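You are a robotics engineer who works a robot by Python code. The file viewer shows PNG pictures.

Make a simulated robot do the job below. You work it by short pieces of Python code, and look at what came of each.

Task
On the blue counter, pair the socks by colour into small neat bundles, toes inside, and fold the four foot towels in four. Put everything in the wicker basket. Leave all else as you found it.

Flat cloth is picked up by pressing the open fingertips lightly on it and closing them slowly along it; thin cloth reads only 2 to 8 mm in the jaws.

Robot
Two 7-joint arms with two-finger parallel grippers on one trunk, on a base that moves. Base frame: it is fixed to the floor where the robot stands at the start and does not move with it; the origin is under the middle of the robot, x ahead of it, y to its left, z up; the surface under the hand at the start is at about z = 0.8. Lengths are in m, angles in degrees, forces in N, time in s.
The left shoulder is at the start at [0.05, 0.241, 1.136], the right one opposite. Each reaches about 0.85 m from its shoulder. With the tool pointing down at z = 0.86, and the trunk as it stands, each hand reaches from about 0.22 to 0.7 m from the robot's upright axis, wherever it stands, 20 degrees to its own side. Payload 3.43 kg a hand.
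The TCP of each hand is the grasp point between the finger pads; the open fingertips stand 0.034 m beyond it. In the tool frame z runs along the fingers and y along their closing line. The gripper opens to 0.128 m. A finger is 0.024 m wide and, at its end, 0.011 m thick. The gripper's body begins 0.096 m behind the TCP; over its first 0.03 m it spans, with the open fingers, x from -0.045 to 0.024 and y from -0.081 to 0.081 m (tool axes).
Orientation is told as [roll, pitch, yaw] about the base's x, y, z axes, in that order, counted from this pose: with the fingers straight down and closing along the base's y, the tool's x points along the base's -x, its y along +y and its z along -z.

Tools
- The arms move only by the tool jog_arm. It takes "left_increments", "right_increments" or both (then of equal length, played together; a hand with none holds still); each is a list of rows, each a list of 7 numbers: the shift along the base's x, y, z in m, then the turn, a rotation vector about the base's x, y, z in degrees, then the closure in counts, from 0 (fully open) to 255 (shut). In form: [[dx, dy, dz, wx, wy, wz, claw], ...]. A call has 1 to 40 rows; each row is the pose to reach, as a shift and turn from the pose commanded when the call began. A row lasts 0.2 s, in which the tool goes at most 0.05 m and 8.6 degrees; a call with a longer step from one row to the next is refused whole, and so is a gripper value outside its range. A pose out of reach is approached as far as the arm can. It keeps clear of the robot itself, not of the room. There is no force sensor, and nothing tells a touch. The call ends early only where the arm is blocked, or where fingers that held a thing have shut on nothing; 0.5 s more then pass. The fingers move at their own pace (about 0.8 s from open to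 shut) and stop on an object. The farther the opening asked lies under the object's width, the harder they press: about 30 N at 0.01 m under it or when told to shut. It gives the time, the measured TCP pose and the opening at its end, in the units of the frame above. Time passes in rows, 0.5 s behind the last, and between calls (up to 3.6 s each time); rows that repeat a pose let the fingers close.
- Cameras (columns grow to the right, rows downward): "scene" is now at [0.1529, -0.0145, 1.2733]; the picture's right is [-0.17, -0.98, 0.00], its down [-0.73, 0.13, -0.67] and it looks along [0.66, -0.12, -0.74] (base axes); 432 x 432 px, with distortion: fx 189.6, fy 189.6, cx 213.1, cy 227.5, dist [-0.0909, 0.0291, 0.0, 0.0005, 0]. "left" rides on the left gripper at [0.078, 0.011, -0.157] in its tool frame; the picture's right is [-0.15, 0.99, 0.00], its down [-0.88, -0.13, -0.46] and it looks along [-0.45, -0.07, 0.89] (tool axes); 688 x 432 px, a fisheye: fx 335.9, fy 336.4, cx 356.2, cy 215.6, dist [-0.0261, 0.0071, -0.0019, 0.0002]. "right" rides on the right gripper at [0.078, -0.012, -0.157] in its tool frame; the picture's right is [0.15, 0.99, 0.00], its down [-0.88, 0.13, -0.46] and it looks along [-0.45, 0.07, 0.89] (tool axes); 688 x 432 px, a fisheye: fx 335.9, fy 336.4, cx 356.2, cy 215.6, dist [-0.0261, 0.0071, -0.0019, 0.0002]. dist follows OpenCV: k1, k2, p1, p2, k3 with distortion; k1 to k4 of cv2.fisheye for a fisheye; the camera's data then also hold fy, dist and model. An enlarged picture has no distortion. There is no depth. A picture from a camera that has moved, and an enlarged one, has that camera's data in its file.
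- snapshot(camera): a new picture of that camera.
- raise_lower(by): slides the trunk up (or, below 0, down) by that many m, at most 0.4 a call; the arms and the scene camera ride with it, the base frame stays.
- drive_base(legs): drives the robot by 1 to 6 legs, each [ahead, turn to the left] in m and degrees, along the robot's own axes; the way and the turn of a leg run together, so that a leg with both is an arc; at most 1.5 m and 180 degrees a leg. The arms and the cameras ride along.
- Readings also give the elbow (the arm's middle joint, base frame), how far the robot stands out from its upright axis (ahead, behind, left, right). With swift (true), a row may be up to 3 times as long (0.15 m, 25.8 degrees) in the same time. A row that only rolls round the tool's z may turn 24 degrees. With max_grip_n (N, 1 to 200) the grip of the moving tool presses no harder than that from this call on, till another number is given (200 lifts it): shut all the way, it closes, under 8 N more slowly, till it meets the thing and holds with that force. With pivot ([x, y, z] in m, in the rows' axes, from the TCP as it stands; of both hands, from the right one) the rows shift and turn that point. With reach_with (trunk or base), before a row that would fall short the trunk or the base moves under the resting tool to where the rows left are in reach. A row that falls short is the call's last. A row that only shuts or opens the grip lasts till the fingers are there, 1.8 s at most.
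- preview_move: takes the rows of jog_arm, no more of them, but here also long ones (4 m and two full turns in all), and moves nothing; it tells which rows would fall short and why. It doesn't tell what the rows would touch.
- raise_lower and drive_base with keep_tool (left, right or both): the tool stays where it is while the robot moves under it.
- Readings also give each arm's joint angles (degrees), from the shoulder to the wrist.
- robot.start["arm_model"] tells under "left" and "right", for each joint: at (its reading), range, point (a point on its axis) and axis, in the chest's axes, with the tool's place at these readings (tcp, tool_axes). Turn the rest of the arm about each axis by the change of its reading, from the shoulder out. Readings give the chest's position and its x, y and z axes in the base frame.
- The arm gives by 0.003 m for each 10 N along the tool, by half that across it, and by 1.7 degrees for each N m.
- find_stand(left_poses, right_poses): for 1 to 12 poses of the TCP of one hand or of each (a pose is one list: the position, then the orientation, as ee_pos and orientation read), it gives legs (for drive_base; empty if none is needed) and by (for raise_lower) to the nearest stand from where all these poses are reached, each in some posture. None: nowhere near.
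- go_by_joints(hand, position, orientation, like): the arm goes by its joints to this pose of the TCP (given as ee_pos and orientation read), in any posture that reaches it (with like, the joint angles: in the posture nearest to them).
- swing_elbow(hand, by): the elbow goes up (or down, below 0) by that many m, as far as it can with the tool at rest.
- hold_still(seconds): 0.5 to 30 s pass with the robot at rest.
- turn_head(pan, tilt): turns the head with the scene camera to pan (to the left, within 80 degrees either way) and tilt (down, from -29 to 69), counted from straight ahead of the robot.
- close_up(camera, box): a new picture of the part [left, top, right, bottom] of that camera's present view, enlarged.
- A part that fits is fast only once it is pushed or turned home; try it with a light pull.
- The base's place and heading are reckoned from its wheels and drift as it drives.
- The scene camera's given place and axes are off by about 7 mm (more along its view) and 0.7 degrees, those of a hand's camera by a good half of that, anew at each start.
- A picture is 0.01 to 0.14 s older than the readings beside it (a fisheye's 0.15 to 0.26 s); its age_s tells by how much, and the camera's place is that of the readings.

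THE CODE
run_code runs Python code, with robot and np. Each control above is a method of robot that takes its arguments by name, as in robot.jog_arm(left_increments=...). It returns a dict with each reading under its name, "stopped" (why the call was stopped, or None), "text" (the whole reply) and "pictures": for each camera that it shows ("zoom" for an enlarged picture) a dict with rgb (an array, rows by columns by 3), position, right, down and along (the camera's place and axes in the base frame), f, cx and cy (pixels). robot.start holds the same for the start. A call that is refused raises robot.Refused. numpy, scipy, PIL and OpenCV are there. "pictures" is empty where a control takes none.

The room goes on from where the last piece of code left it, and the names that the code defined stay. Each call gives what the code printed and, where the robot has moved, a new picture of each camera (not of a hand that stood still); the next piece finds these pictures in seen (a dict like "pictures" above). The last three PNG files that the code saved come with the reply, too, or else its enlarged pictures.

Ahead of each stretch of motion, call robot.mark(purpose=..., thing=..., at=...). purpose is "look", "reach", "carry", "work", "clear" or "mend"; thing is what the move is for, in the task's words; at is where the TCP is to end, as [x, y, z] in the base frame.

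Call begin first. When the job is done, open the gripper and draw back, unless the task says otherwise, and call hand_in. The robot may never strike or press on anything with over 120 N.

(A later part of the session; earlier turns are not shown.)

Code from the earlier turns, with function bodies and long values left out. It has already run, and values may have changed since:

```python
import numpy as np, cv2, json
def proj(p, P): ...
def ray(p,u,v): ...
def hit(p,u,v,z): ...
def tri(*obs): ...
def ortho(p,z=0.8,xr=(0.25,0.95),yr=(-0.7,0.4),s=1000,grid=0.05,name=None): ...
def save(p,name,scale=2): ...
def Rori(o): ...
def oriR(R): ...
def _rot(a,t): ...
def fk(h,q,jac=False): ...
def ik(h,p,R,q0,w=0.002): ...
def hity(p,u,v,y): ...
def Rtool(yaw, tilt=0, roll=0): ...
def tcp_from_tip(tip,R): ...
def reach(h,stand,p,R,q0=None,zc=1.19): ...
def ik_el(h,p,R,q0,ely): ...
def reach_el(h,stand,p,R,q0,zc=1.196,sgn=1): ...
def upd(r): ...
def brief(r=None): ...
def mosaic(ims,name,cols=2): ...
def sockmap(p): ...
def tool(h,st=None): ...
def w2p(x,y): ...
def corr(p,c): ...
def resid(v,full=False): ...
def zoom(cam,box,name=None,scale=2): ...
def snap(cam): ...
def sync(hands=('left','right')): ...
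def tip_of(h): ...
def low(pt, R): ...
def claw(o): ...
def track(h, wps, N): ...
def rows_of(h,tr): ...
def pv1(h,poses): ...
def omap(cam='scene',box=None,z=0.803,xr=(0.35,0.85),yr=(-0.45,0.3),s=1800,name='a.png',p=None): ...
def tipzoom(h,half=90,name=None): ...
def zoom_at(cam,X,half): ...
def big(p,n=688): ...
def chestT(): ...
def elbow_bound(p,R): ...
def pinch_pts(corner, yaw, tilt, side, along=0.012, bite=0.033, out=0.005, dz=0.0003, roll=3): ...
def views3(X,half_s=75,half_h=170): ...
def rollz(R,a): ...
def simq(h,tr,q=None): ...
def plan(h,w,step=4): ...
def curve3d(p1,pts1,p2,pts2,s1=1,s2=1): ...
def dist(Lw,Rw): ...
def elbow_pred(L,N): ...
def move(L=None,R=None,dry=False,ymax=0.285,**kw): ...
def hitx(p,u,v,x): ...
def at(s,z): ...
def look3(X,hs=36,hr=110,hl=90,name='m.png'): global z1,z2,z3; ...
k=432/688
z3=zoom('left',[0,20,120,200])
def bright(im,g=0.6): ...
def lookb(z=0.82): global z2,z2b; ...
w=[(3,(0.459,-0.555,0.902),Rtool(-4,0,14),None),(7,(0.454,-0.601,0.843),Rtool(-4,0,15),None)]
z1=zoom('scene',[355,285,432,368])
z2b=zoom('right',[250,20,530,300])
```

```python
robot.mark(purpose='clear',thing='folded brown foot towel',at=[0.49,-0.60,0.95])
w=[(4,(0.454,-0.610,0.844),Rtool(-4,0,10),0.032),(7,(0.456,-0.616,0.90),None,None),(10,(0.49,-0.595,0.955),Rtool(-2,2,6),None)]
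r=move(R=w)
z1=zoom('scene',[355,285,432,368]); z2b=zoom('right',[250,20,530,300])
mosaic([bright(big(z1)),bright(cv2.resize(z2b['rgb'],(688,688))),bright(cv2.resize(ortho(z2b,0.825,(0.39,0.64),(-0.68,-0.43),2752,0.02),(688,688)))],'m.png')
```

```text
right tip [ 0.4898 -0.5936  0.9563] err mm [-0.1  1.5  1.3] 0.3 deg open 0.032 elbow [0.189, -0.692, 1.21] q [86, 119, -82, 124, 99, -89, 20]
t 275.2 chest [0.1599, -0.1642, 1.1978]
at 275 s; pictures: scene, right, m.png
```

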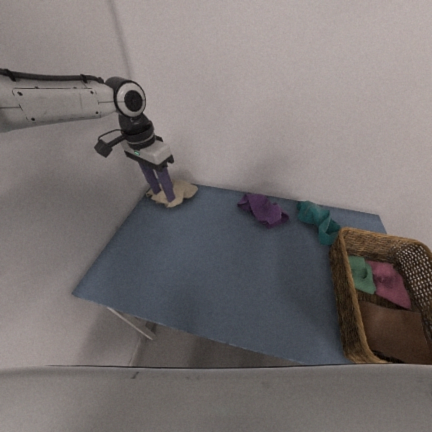

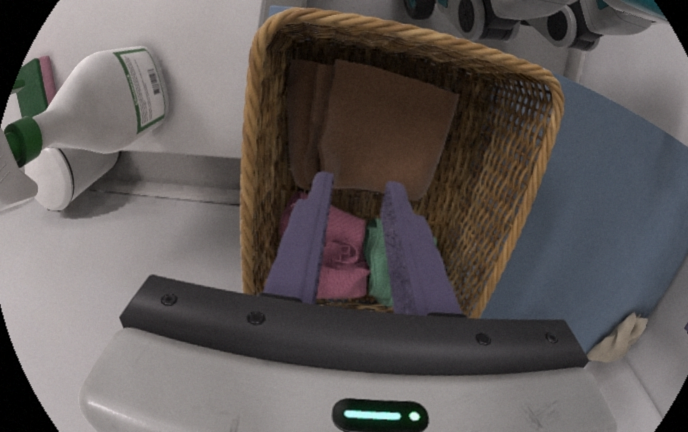

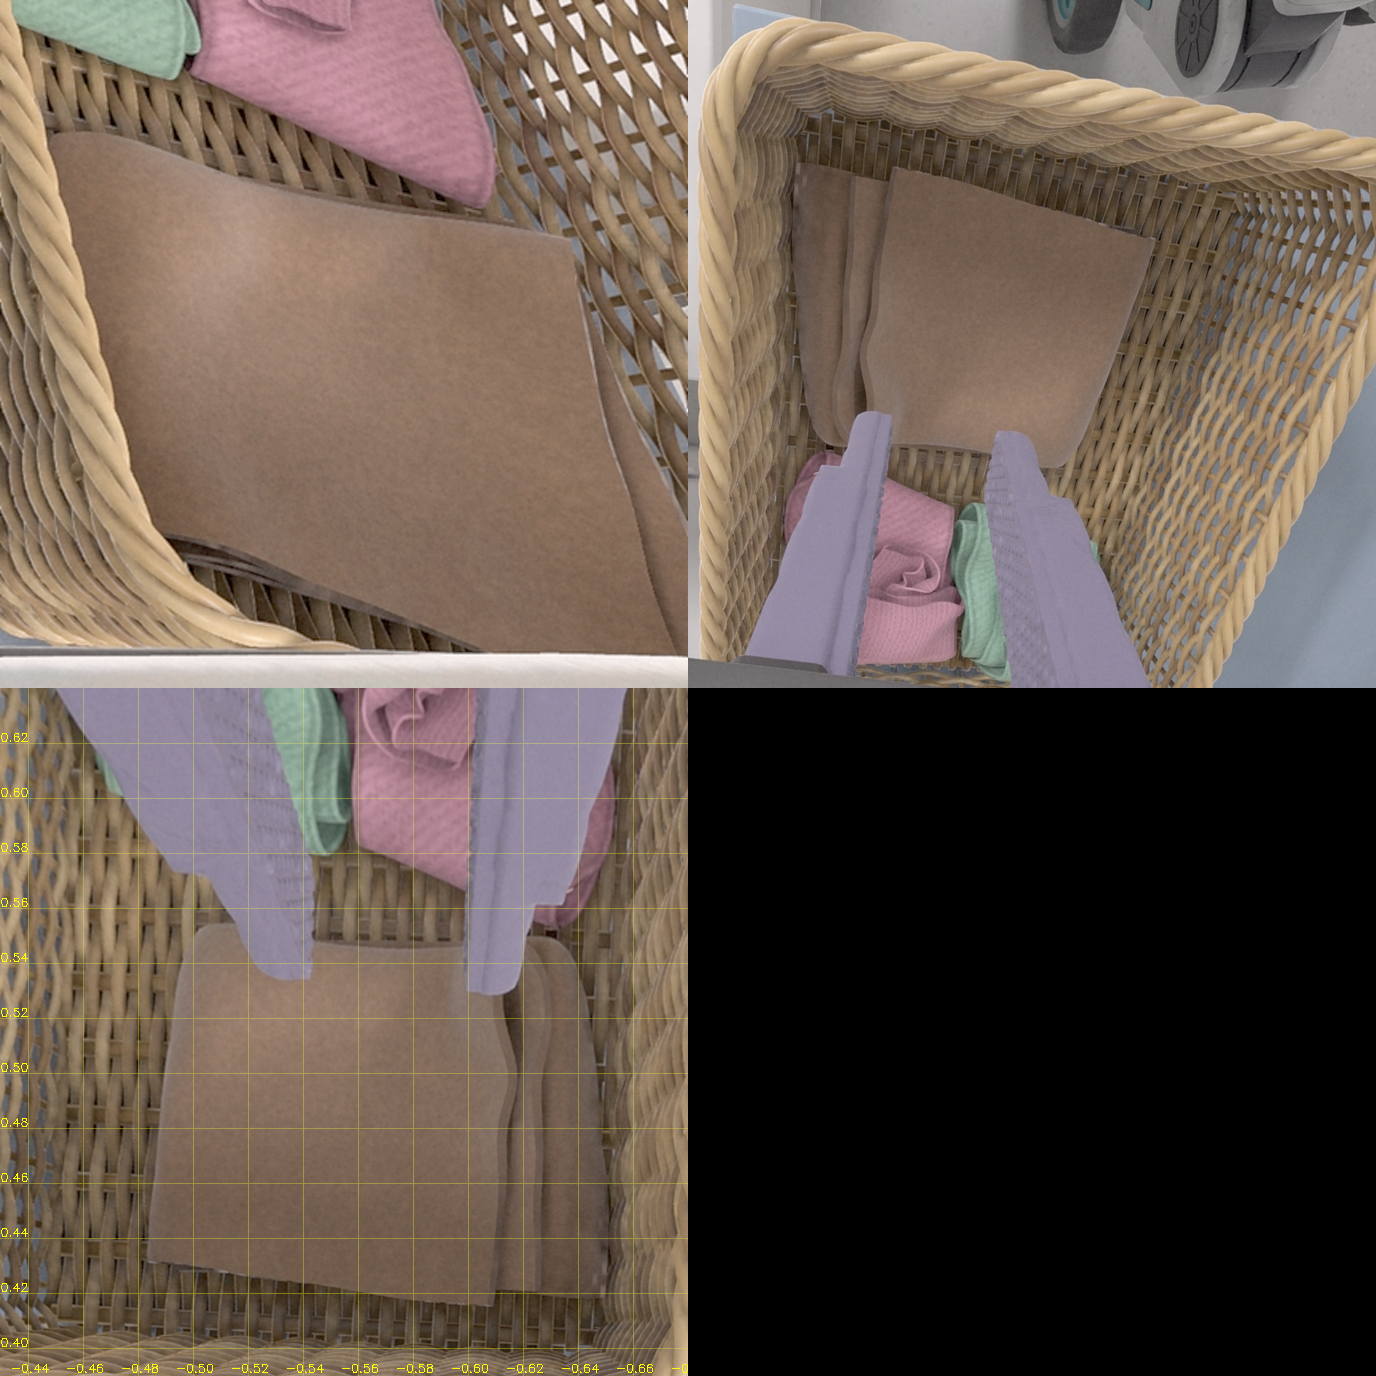

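```python
for y in(-0.61,-0.615,-0.62): print(y,[hity(z1,u*k,v*k,y).round(3) for u,v in[(572,238),(598,390),(640,530),(672,645)]])
for y in(-0.627,-0.632): print(y,[hity(z1,u*k,v*k,y).round(3) for u,v in[(600,340),(640,440),(685,525)]])
for z in (0.83,0.845,0.86): print(z,hit(z2b,895-688,170,z).round(3),hit(z2b,872-688,330,z).round(3),hit(z2b,853-688,177,z).round(3))
```

```text
-0.61 [array([ 0.524, -0.61 ,  0.872]), array([ 0.485, -0.61 ,  0.857]), array([ 0.451, -0.61 ,  0.849]), array([ 0.425, -0.61 ,  0.842])]
-0.615 [array([ 0.526, -0.615,  0.867]), array([ 0.487, -0.615,  0.852]), array([ 0.453, -0.615,  0.844]), array([ 0.426, -0.615,  0.837])]
-0.62 [array([ 0.529, -0.62 ,  0.862]), array([ 0.489, -0.62 ,  0.847]), array([ 0.454, -0.62 ,  0.839]), array([ 0.428, -0.62 ,  0.832])]
-0.627 [array([ 0.504, -0.627,  0.848]), array([ 0.478, -0.627,  0.845]), array([ 0.456, -0.627,  0.845])]
-0.632 [array([ 0.506, -0.632,  0.843]), array([ 0.48 , -0.632,  0.84 ]), array([ 0.458, -0.632,  0.84 ])]
0.83 [ 0.417 -0.608  0.83 ] [ 0.486 -0.613  0.83 ] [ 0.421 -0.625  0.83 ]
0.845 [ 0.416 -0.609  0.845] [ 0.482 -0.613  0.845] [ 0.42  -0.625  0.845]
0.86 [ 0.415 -0.61   0.86 ] [ 0.477 -0.614  0.86 ] [ 0.419 -0.625  0.86 ]
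at 275 s; pictures: none, as the robot has not moved
```

```python
zt=zoom_at('scene',(0.83,-0.44,0.82),30); zp=zoom_at('scene',(0.87,-0.22,0.82),30); zbg=zoom_at('scene',(0.9,0.19,0.82),30); zl=zoom_at('left',(0.9,0.19,0.82),70)
mosaic([bright(big(zt),0.7),bright(big(zp),0.7),big(zbg),cv2.resize(zl['rgb'],(688,688))],'m.png')
```

```text
at 275 s; pictures: m.png
```

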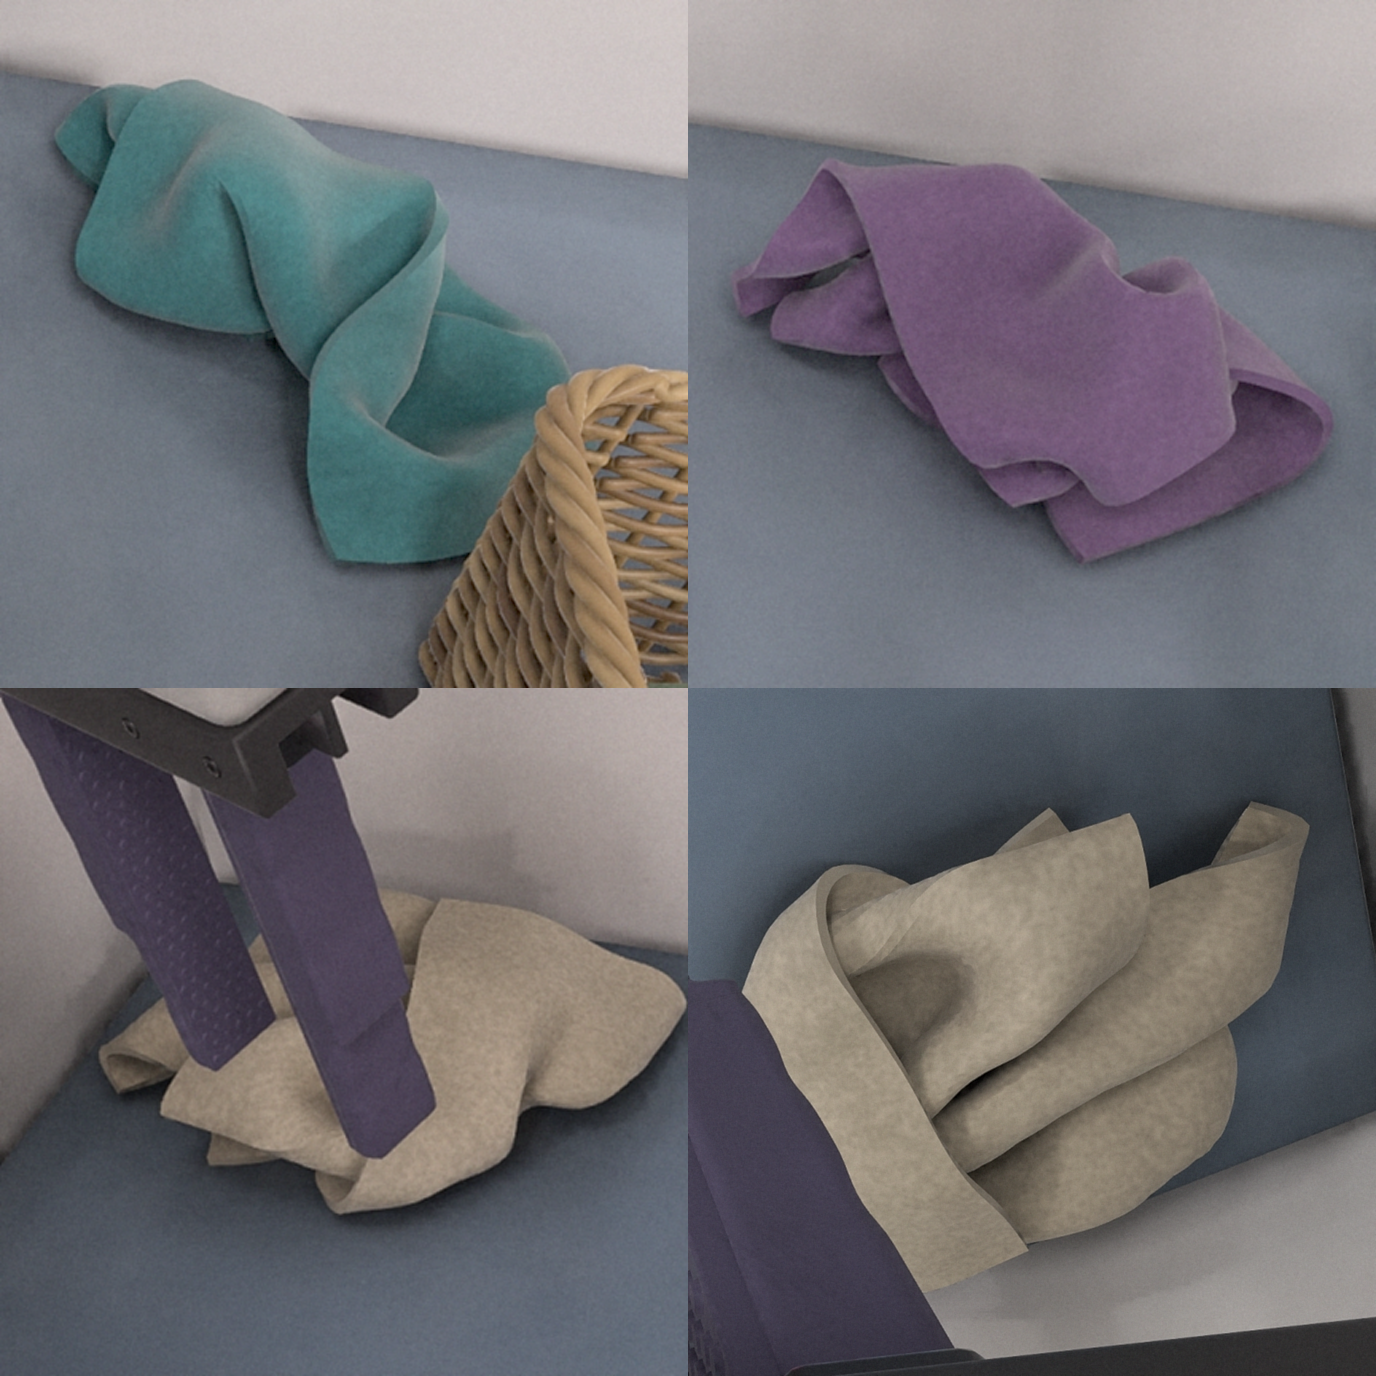

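```python
print('teal corner',hit(zt,335*k,562*k,0.804),hit(zt,335*k,562*k,0.815))
for uv in[(318,510),(308,450),(310,380),(400,565),(470,555)]: print(uv,hit(zt,uv[0]*k,uv[1]*k,0.804).round(3),hit(zt,uv[0]*k,uv[1]*k,0.825).round(3))
print('beige top corner',tri((zbg,440*k,(900-688)*k),(zl,1028-688,1250-688)))
print('beige bottom corner',tri((zbg,210*k,(1163-688)*k),(zl,1050-688,808-688)))
print('beige left corner',tri((zbg,120*k,(1092-688)*k),(zl,1252-688,802-688)))
print('beige mid',tri((zbg,162*k,(1110-688)*k),(zl,1130-688,814-688)))
print('beige loop',tri((zbg,340*k,(1212-688)*k),(zl,835-688,866-688)))
z2=zoom_at('right',(0.76,-0.44,0.81),60); save(z2,'r.png',1)
```

```text
teal corner [ 0.74919031 -0.43082397  0.804     ] [ 0.74007299 -0.42467373  0.815     ]
(318, 510) [ 0.77  -0.429  0.804] [ 0.752 -0.417  0.825]
(308, 450) [ 0.797 -0.43   0.804] [ 0.778 -0.418  0.825]
(310, 380) [ 0.83  -0.436  0.804] [ 0.81  -0.424  0.825]
(400, 565) [ 0.752 -0.452  0.804] [ 0.735 -0.439  0.825]
(470, 555) [ 0.761 -0.475  0.804] [ 0.743 -0.461  0.825]
beige top corner (array([0.95976006, 0.1710172 , 0.84844036]), [0.0016007350672392175, 0.0016007350672394163])
beige bottom corner (array([0.85007947, 0.23679104, 0.79220908]), [0.0003202201607375341, 0.00032022016073730066])
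beige left corner (array([0.88409641, 0.28986456, 0.79056153]), [0.00044320490824132557, 0.00044320490824135847])
beige mid (array([0.84847511, 0.24942969, 0.8178222 ]), [0.0007307385945780867, 0.0007307385945781169])
beige loop (array([0.82720201, 0.17381422, 0.79926839]), [0.0002899995802022504, 0.0002899995802018772])
at 275 s; pictures: r.png
```

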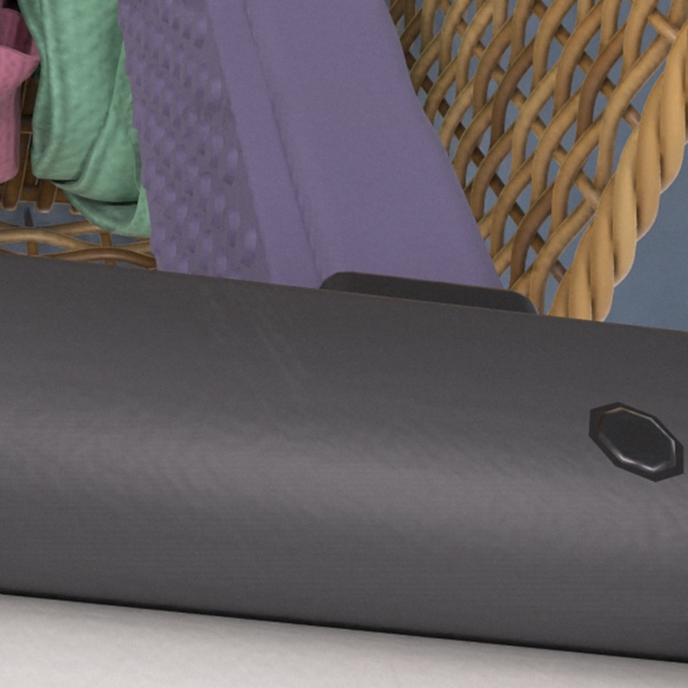

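```python
Rw=[(5,(0.64,-0.52,0.975),None,None),(11,(0.778,-0.432,0.925),Rtool(0,-3,-3),0.05)]
Rw[0]=(5,(0.64,-0.52,0.975),Rtool(-1,0,2),0.04)
Lw=[(11,(0.57,-0.07,0.97),Rtool(-15,58),0.05)]
plan('right',Rw,4); plan('left',Lw,3)
move(L=Lw,R=Rw,dry=True)
```

```text
right 4 [85, 90, -77, 109, 95, -96, 33] [ 0.342 -0.689  1.201]
  right 8 [85, 61, -79, 83, 87, -98, 34] [ 0.476 -0.611  1.188]
  right 11 [85, 47, -82, 66, 84, -97, 30] [ 0.523 -0.552  1.181]
  step 0.045 1.0 every row is in reach
  left 3 [114, 36, -116, 99, 97, -57, 27] [0.362 0.297 1.295]
  left 6 [115, 38, -118, 124, 65, -50, 66] [0.352 0.305 1.297]
  left 9 [104, 32, -116, 140, 31, -68, 98] [0.39  0.282 1.258]
  left 11 [97, 27, -119, 144, 13, -81, 108] [0.411 0.263 1.221]
  step 0.030 4.6 every row is in reach
left elbow y bound 0.325, predicted+margin 0.320 at row 5, hand ext 0.201
left rows 11 max step 0.030 m 4.6 deg
right rows 11 max step 0.045 m 1.0 deg
preview: every row is in reach
at 275 s; pictures: scene
```

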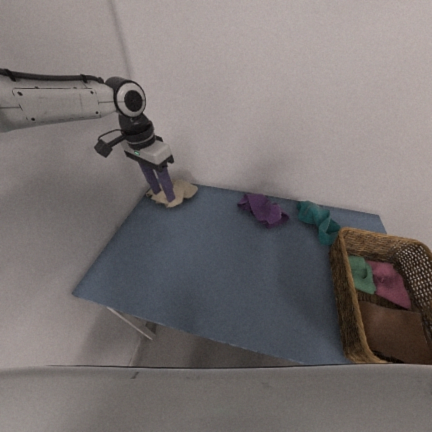

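```python
robot.mark(purpose='reach',thing='teal foot towel',at=[0.778,-0.432,0.925])
r=move(R=Rw)
z2=zoom_at('right',(0.78,-0.44,0.81),70); z1=zoom_at('scene',(0.78,-0.44,0.83),25)
mosaic([bright(big(z1),0.7),bright(z2['rgb'],0.7)],'m.png')
```

```text
right tip [ 0.7779 -0.4315  0.9257] err mm [-0.3  0.5  0.7] 0.4 deg open 0.05 elbow [0.523, -0.552, 1.179] q [85, 47, -81, 66, 83, -97, 30]
t 278.6 chest [0.16, -0.1642, 1.1958]
at 279 s; pictures: scene, right, m.png
```

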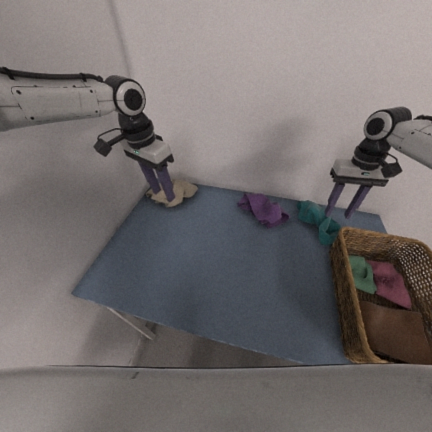

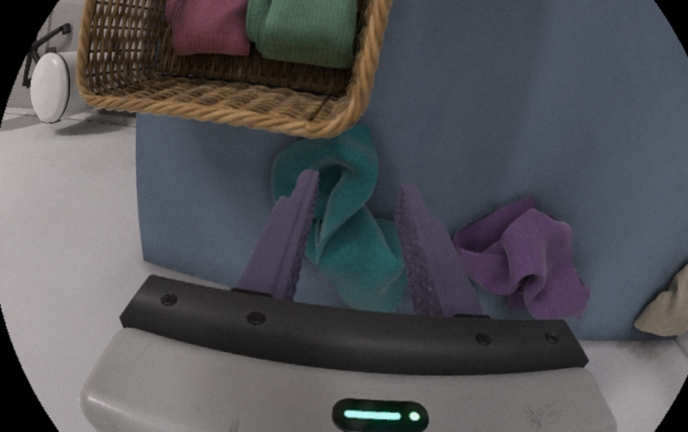

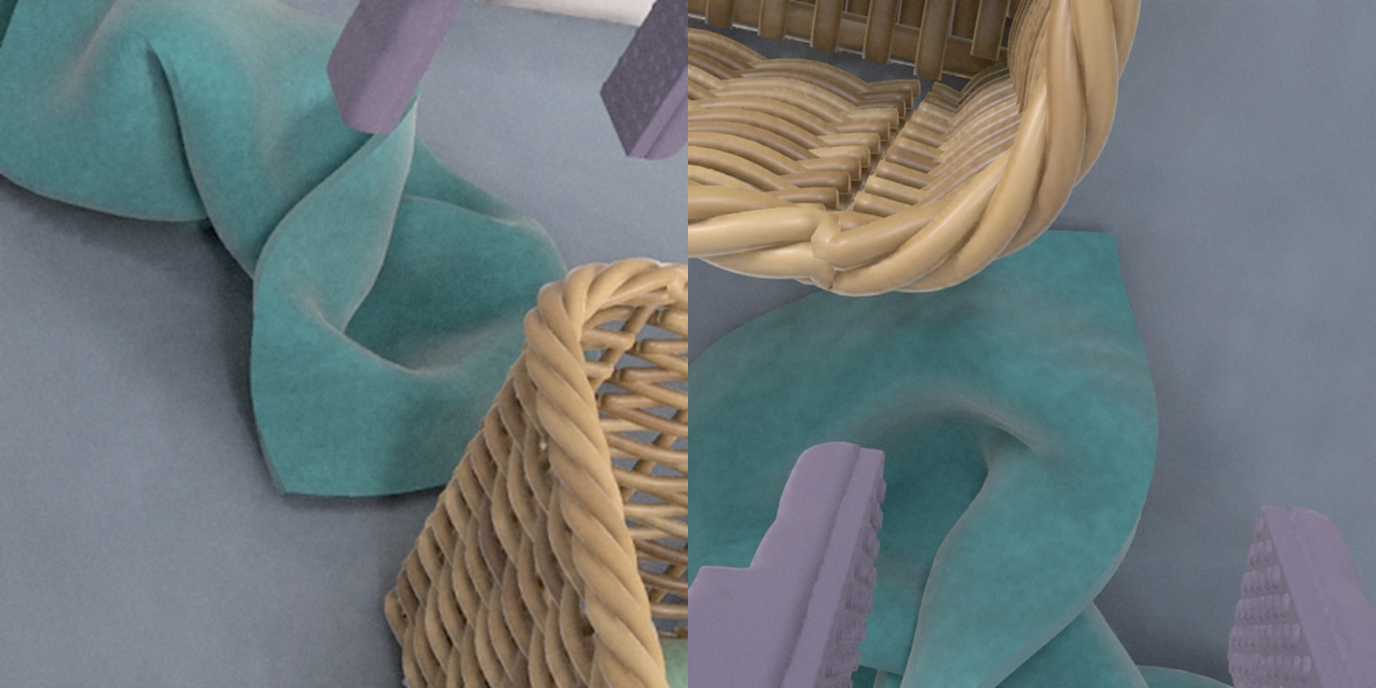

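```python
print('corner',tri((z1,282*k,492*k),(z2,1115-688,234)))
curve3d(z1,[(262,440),(252,380),(255,300),(275,230)],z2,[(1115-688,234),(1130-688,300),(1150-688,360),(1158-688,430),(1145-688,510),(1110-688,580),(1060-688,640)],k,1)
print('ridge',tri((z1,345*k,335*k),(z2,1020-688,440)))
for uv in[(700,250),(780,285),(860,297),(950,290),(1020,255),(1075,195),(1115,120)]: print('rim',hit(z2,uv[0]-688,uv[1],0.903).round(3))
print(hit(z2,1050-688,231,0.805),hit(z2,800-688,297,0.805),hit(z2,700-688,355,0.805))
```

```text
corner (array([ 0.75134936, -0.42968059,  0.80374921]), [0.001334946369182044, 0.0013349463691822553])
   (262, 440) [ 0.762 -0.424  0.811] 0.0
   (252, 380) [ 0.772 -0.418  0.823] 0.0
   (255, 300) [ 0.788 -0.415  0.838] 0.0001
   (275, 230) [ 0.805 -0.419  0.849] 0.0
ridge (array([ 0.78930253, -0.44176303,  0.82930307]), [0.0013017883280536813, 0.0013017883280536493])
rim [ 0.749 -0.488  0.903]
rim [ 0.752 -0.477  0.903]
rim [ 0.752 -0.465  0.903]
rim [ 0.749 -0.453  0.903]
rim [ 0.742 -0.444  0.903]
rim [ 0.733 -0.437  0.903]
rim [ 0.722 -0.434  0.903]
[ 0.75359704 -0.44167526  0.805     ] [ 0.77506933 -0.49038017  0.805     ] [ 0.79058328 -0.51010043  0.805     ]
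at 279 s; pictures: none, as the robot has not moved
```

```python
c0,c1,Rg,op=pinch_pts((0.751,-0.4275),15,-5,+1,along=0.018,bite=0.035,out=0.012)
print(c0,c1,op)
robot.mark(purpose='reach',thing='teal foot towel',at=list(map(float,c0)))
w=[(4,c0+[0.004,0.003,0.05],Rg,op),(7,c0,None,None),(8,None,None,None),(14,c1,None,0.0),(16,None,None,None)]
plan('right',w,4)
r=move(R=w)
z2=zoom_at('right',(0.78,-0.44,0.81),70); z1=zoom_at('scene',(0.78,-0.44,0.83),25)
mosaic([bright(big(z1),0.7),bright(z2['rgb'],0.7)],'m.png')
```

```text
[ 0.76465481 -0.435714    0.80090603] [ 0.7699606  -0.45551548  0.80090603] 0.047
  right 4 [78, 46, -84, 65, 82, -90, 16] [ 0.521 -0.549  1.15 ]
  right 8 [73, 45, -85, 63, 81, -84, 15] [ 0.519 -0.545  1.13 ]
  right 12 [73, 46, -85, 61, 81, -84, 13] [ 0.518 -0.548  1.131]
  right 16 [73, 46, -84, 60, 81, -84, 12] [ 0.517 -0.549  1.131]
  step 0.025 3.8 every row is in reach
right tip [ 0.7705 -0.453   0.8036] err mm [0.4 2.4 2.7] 0.2 deg open 0.0032 elbow [0.518, -0.549, 1.132] q [73, 46, -84, 61, 81, -84, 12]
t 281.9 chest [0.1595, -0.1638, 1.1955]
at 282 s; pictures: scene, right, m.png
```

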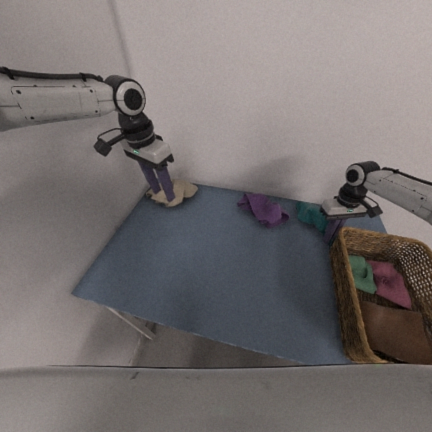

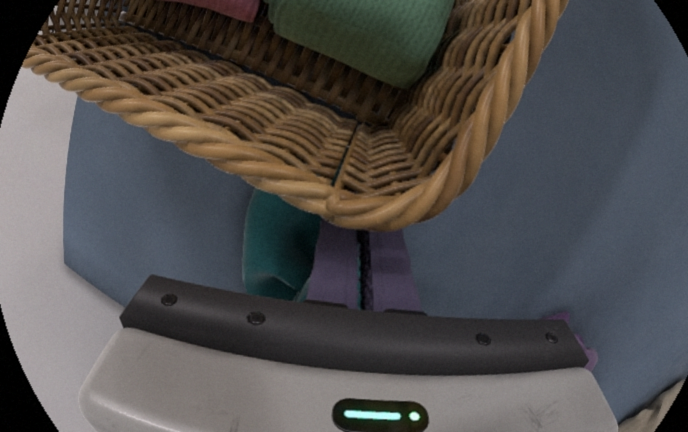

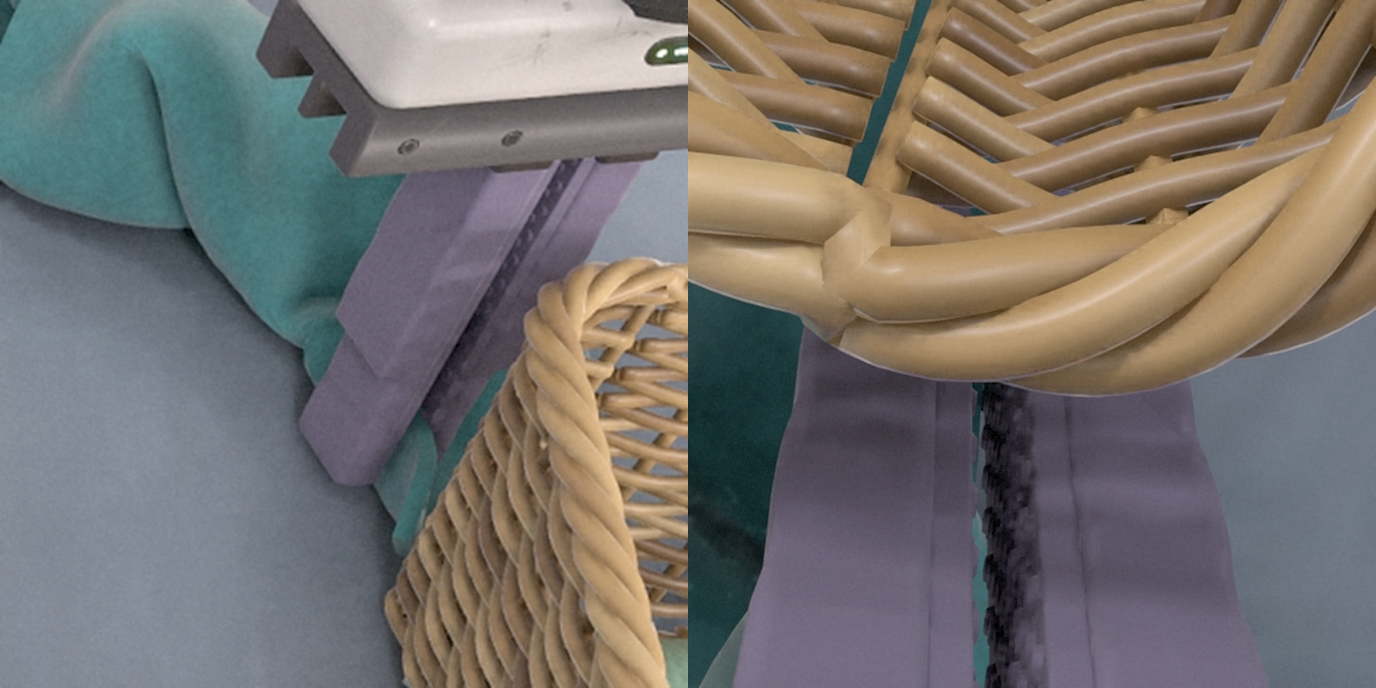

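```python
Rh=Rtool(80,-12,-35)
Rw=[(4,(0.785,-0.435,0.93),Rtool(25,-3,-10),None),(10,(0.78,-0.36,1.11),Rtool(55,-3,-30),None),(16,(0.72,-0.21,1.21),Rh,None)]
Lw=[(4,None,None,None),(10,(0.67,-0.02,0.97),Rtool(-28,25),None),(16,(0.605,-0.10,0.97),Rtool(-22,52),0.05)]
plan('right',Rw,2); plan('left',Lw,3)
move(L=Lw,R=Rw,dry=True)
```

```text
right 2 [78, 47, -85, 66, 79, -89, 12] [ 0.519 -0.552  1.152]
  right 4 [87, 46, -84, 71, 77, -97, 11] [ 0.525 -0.548  1.184]
  right 6 [93, 46, -84, 80, 74, -103, 8] [ 0.526 -0.547  1.211]
  right 8 [100, 44, -84, 85, 72, -107, 4] [ 0.529 -0.536  1.238]
  right 10 [105, 40, -84, 90, 70, -110, 0] [ 0.532 -0.521  1.261]
  right 12 [109, 32, -83, 88, 73, -115, -2] [ 0.54  -0.482  1.288]
  right 14 [113, 22, -82, 86, 75, -119, -3] [ 0.541 -0.431  1.316]
  right 16 [115, 18, -81, 86, 76, -119, -7] [ 0.538 -0.409  1.328]
  step 0.043 6.0 every row is in reach
  left 3 [110, 26, -113, 74, 110, -74, 7] [0.402 0.255 1.284]
  left 6 [110, 29, -113, 84, 107, -66, 12] [0.391 0.269 1.286]
  left 9 [112, 28, -114, 98, 97, -55, 29] [0.391 0.264 1.293]
  left 12 [114, 28, -117, 116, 72, -46, 60] [0.389 0.263 1.301]
  left 15 [106, 27, -114, 131, 37, -59, 92] [0.405 0.259 1.265]
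  left 16 [102, 26, -115, 134, 27, -64, 97] [0.409 0.259 1.247]
  step 0.027 4.6 every row is in reach
left elbow y bound 0.287, predicted+margin 0.283 at row 7, hand ext 0.200
left rows 16 max step 0.027 m 4.6 deg
right rows 16 max step 0.043 m 6.0 deg
preview: every row is in reach
at 282 s; pictures: scene
```

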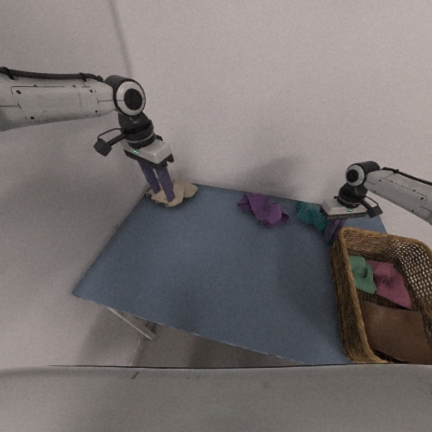

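```python
Rh=Rtool(80,-6,-38)
Rw=[(4,(0.785,-0.435,0.93),Rtool(25,-3,-10),None),(10,(0.78,-0.36,1.11),Rtool(55,-1,-30),None),(16,(0.72,-0.21,1.21),Rh,None)]
robot.mark(purpose='carry',thing='teal foot towel',at=[0.72,-0.21,1.21])
r=move(L=Lw,R=Rw)
def lookh(X,hs=62,hl=170,cam='left'):
    global z1,z3
    z1=zoom_at('scene',X,hs); z3=zoom_at(cam,X,hl)
    mosaic([bright(big(z1),0.7),bright(cv2.resize(z3['rgb'],(688,688)),0.7)],'m.png')
lookh((0.72,-0.2,1.0))
```

```text
left tip [ 0.6049 -0.0992  0.9706] err mm [-0.2  0.9  0.6] 0.1 deg open 0.0497 elbow [0.409, 0.26, 1.25] q [103, 27, -115, 134, 27, -63, 98]
right tip [ 0.72   -0.2084  1.2104] err mm [-0.   1.4  0.5] 0.4 deg open 0.0032 elbow [0.5, -0.445, 1.383] q [131, 23, -99, 94, 89, -100, -2]
t 285.7 chest [0.16, -0.1641, 1.1955]
at 286 s; pictures: scene, right, left, m.png
```

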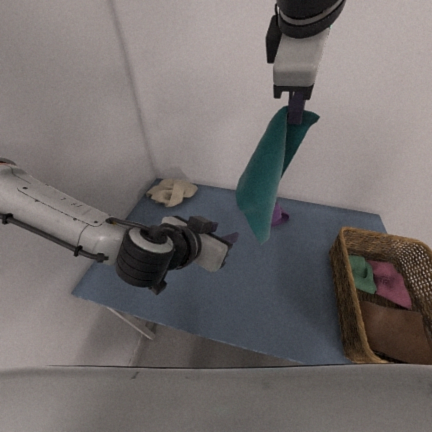

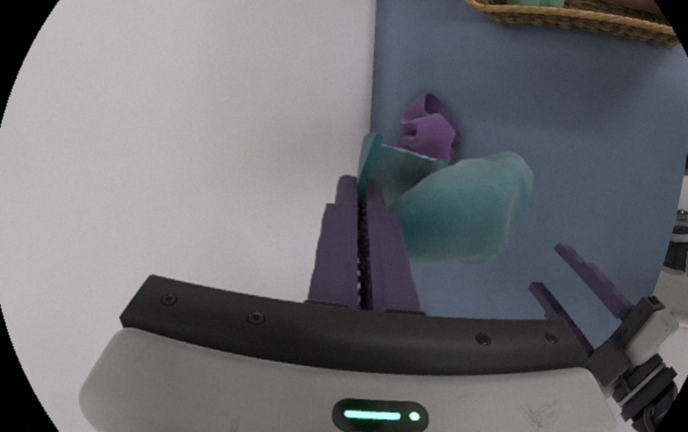

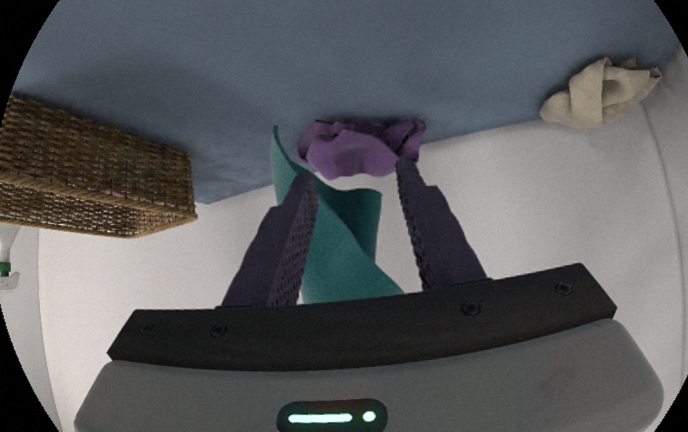

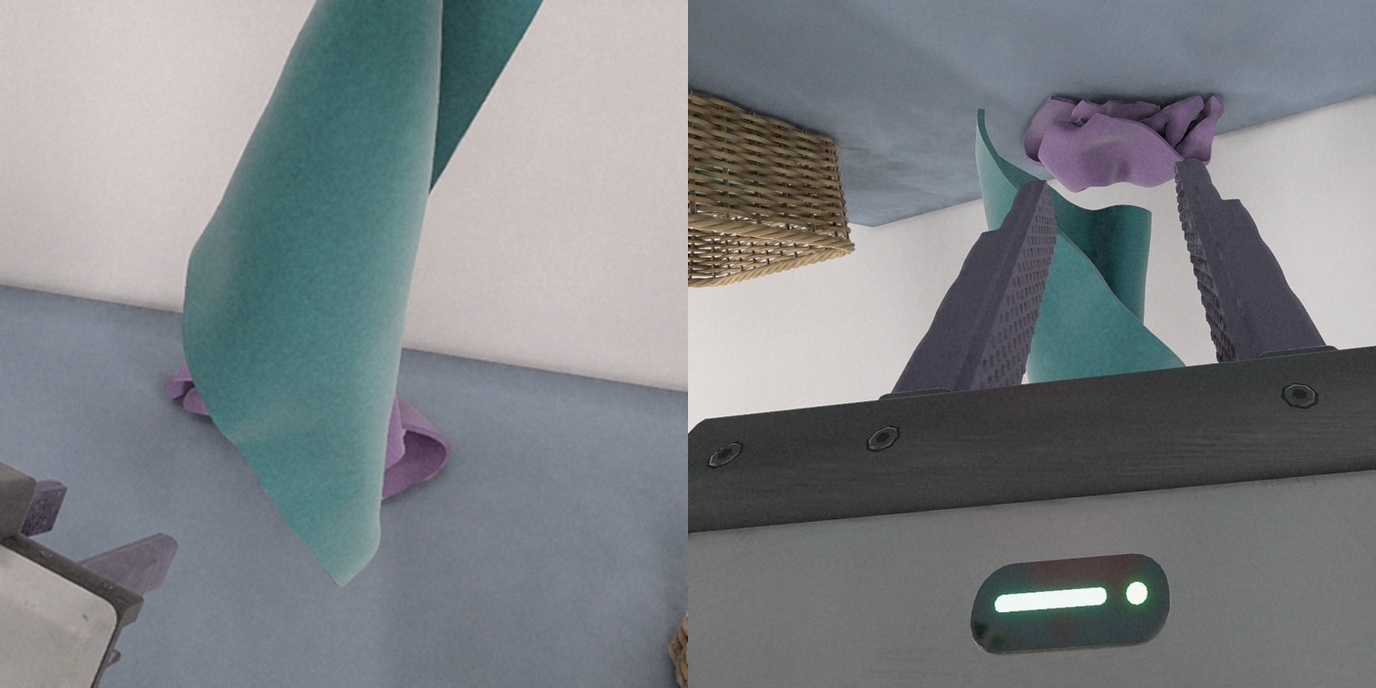

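```python
za=zoom('scene',[255,85,335,165]); zb=zoom('right',[340,100,560,290]); zc=zoom('scene',[215,90,345,250]); zd=zoom('left',[250,110,430,310])
mosaic([bright(big(za),0.6),bright(cv2.resize(zb['rgb'],(688,688)),0.7),bright(big(zc),0.6),bright(cv2.resize(zd['rgb'],(688,688)),0.6)],'m.png')
print(zb['rgb'].shape,zd['rgb'].shape)
```

```text
(688, 688, 3) (688, 688, 3)
at 290 s; pictures: m.png
```

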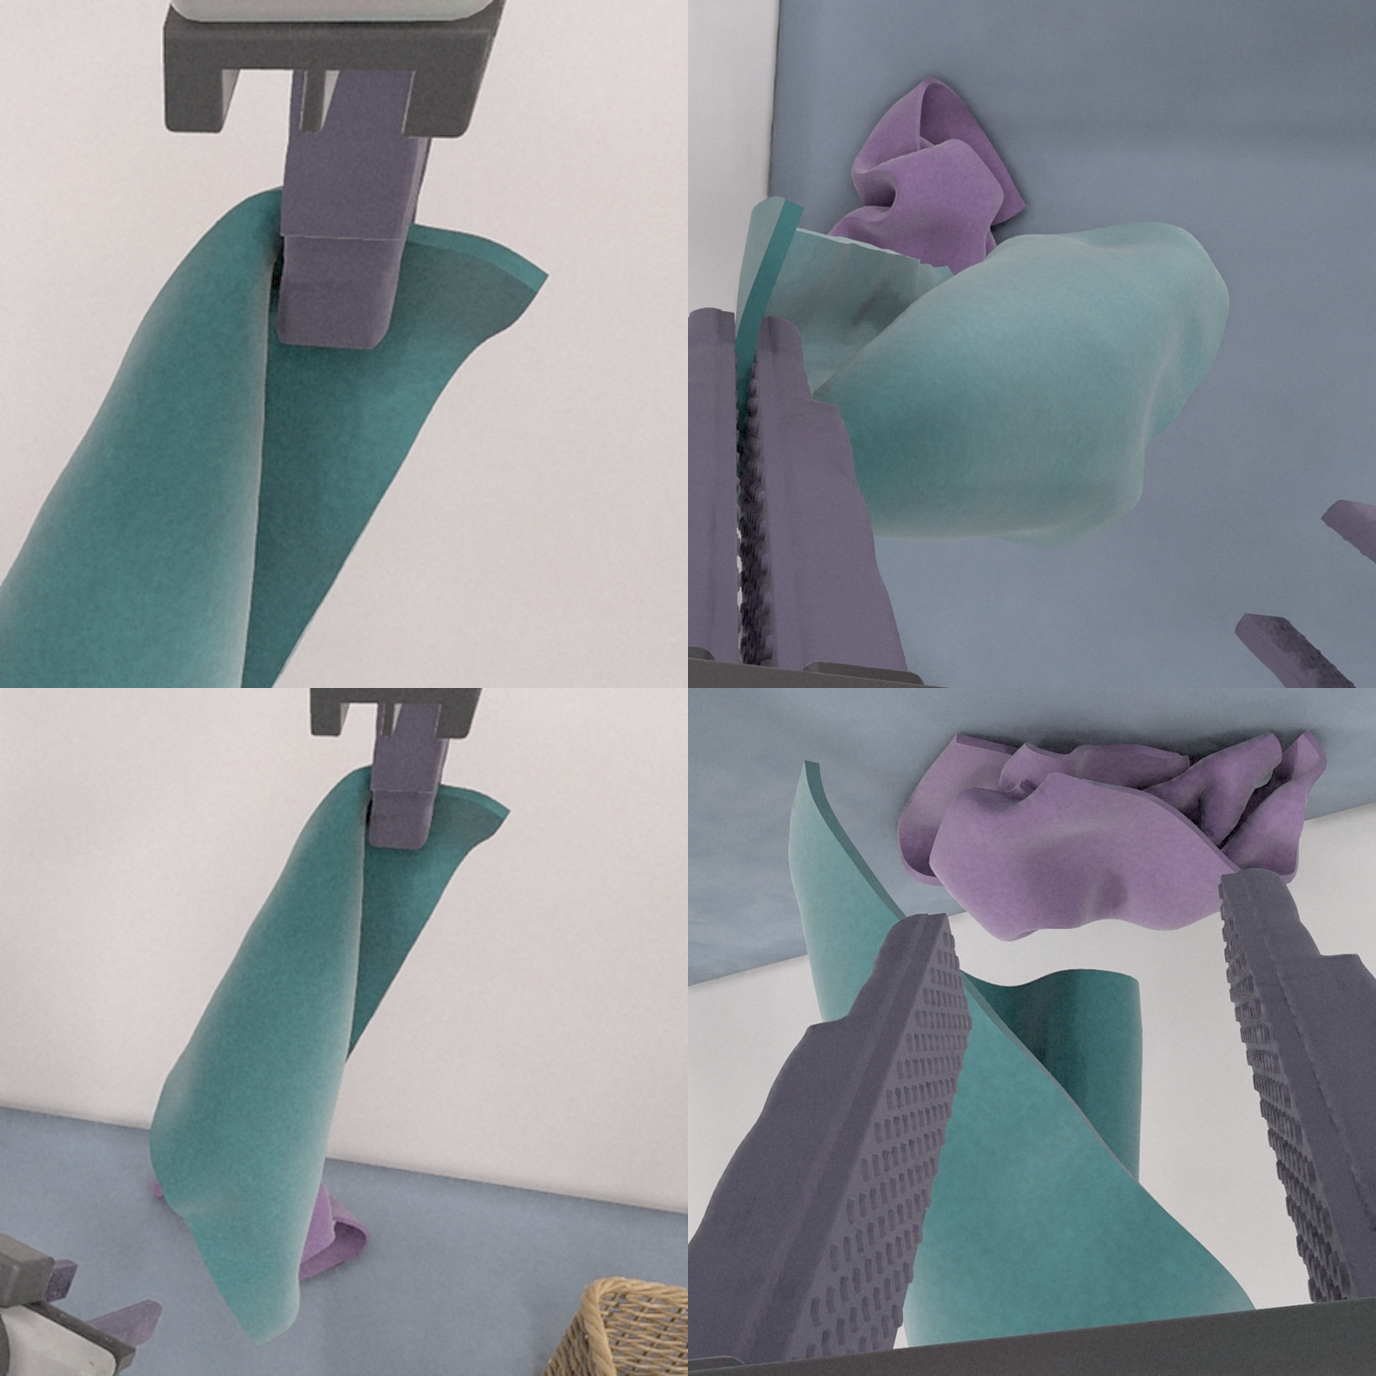

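```python
cur=[(810,762),(850,840),(905,915),(970,985),(1050,1070),(1135,1175),(1200,1245),(1255,1310)]
cur=[(u-688,v-688) for u,v in cur]
curve3d(zd,cur,zc,[(u,v-688) for u,v in [(255,1342),(225,1280),(190,1215),(165,1190),(152,1150),(152,1120),(165,1085),(190,1055)]],1,k)
ze=zoom('scene',[228,170,278,220]); zf=zoom('right',[420,220,520,290])
mosaic([bright(big(ze),0.6),bright(cv2.resize(zf['rgb'],(688,688)),0.7)],'m.png')
```

```text
(122, 74) [ 0.662 -0.21   0.875] 0.0017
   (162, 152) [ 0.659 -0.197  0.903] 0.0004
   (217, 227) [ 0.662 -0.182  0.929] 0.0
   (282, 297) [ 0.668 -0.167  0.951] 0.0001
   (362, 382) [ 0.675 -0.149  0.977] 0.0002
   (447, 487) [ 0.67  -0.126  1.008] 0.0002
   (512, 557) [ 0.68  -0.116  1.027] 0.0002
   (567, 622) [ 0.708 -0.113  1.046] 0.0
at 292 s; pictures: m.png
```

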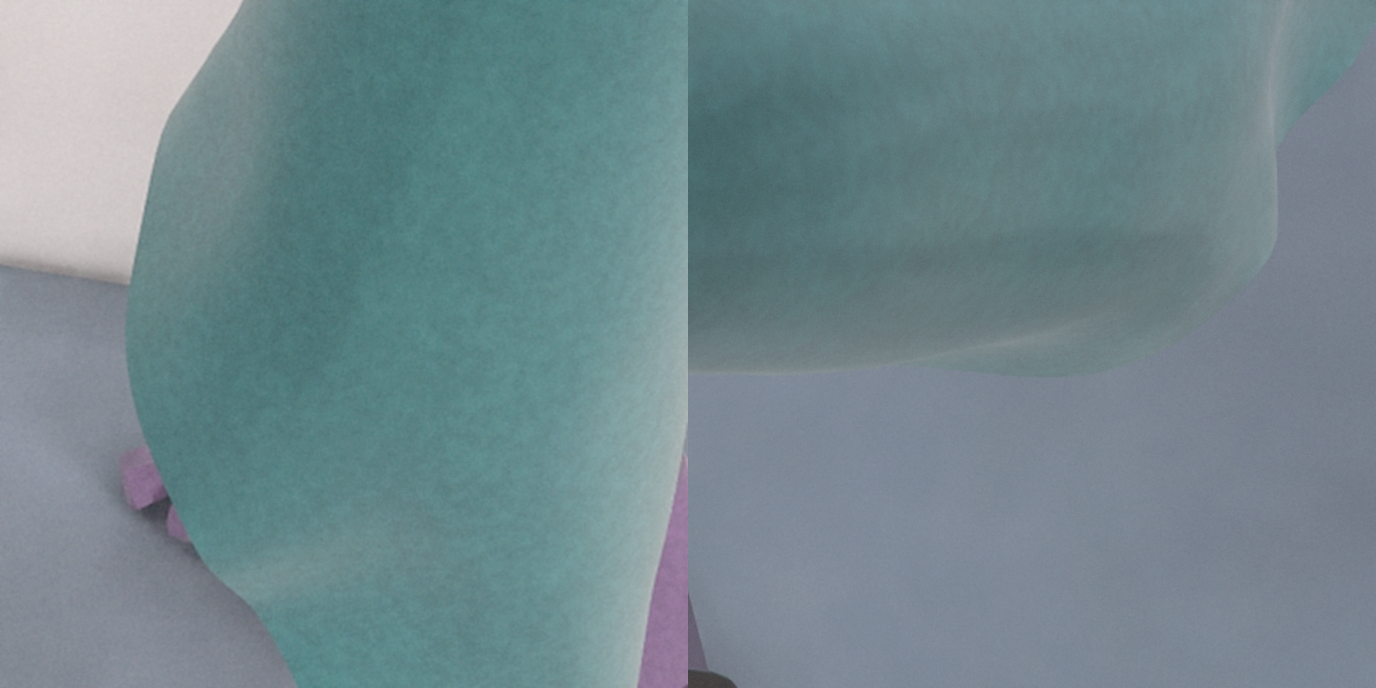

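```python
Rh2=Rtool(185,-58,0)
Rw=[(14,(0.76,-0.19,1.21),Rh2,None)]
plan('right',Rw,2)
robot.mark(purpose='work',thing='teal foot towel',at=[0.76,-0.19,1.21])
r=move(R=Rw)
def look4(X,hs=70,name='m.png'):
    global z1,z2,z3
    z1=zoom_at('scene',X,hs); z2=zoom('right',[200,0,520,300]); z3=zoom('left',[200,40,520,330])
    mosaic([bright(big(z1),0.7),bright(z3['rgb'],0.7),bright(z2['rgb'],0.7)],name)
look4((0.74,-0.19,1.06),78)
```

```text
right 2 [131, 23, -101, 97, 86, -99, -13] [ 0.498 -0.446  1.386]
  right 4 [132, 24, -102, 101, 82, -97, -25] [ 0.496 -0.448  1.387]
  right 6 [132, 24, -104, 104, 78, -95, -37] [ 0.495 -0.453  1.387]
  right 8 [133, 26, -105, 107, 75, -91, -49] [ 0.493 -0.461  1.386]
  right 10 [133, 28, -107, 110, 71, -87, -62] [ 0.491 -0.473  1.384]
  right 12 [134, 31, -108, 112, 69, -82, -76] [ 0.487 -0.488  1.382]
  right 14 [135, 34, -110, 115, 67, -77, -90] [ 0.482 -0.505  1.378]
  step 0.004 7.3 every row is in reach
right tip [ 0.76   -0.1894  1.2106] err mm [0.  0.5 0.6] 0.2 deg open 0.0032 elbow [0.483, -0.506, 1.376] q [134, 34, -109, 115, 67, -77, -90]
t 294.8 chest [0.16, -0.1643, 1.1956]
at 295 s; pictures: scene, right, m.png
```

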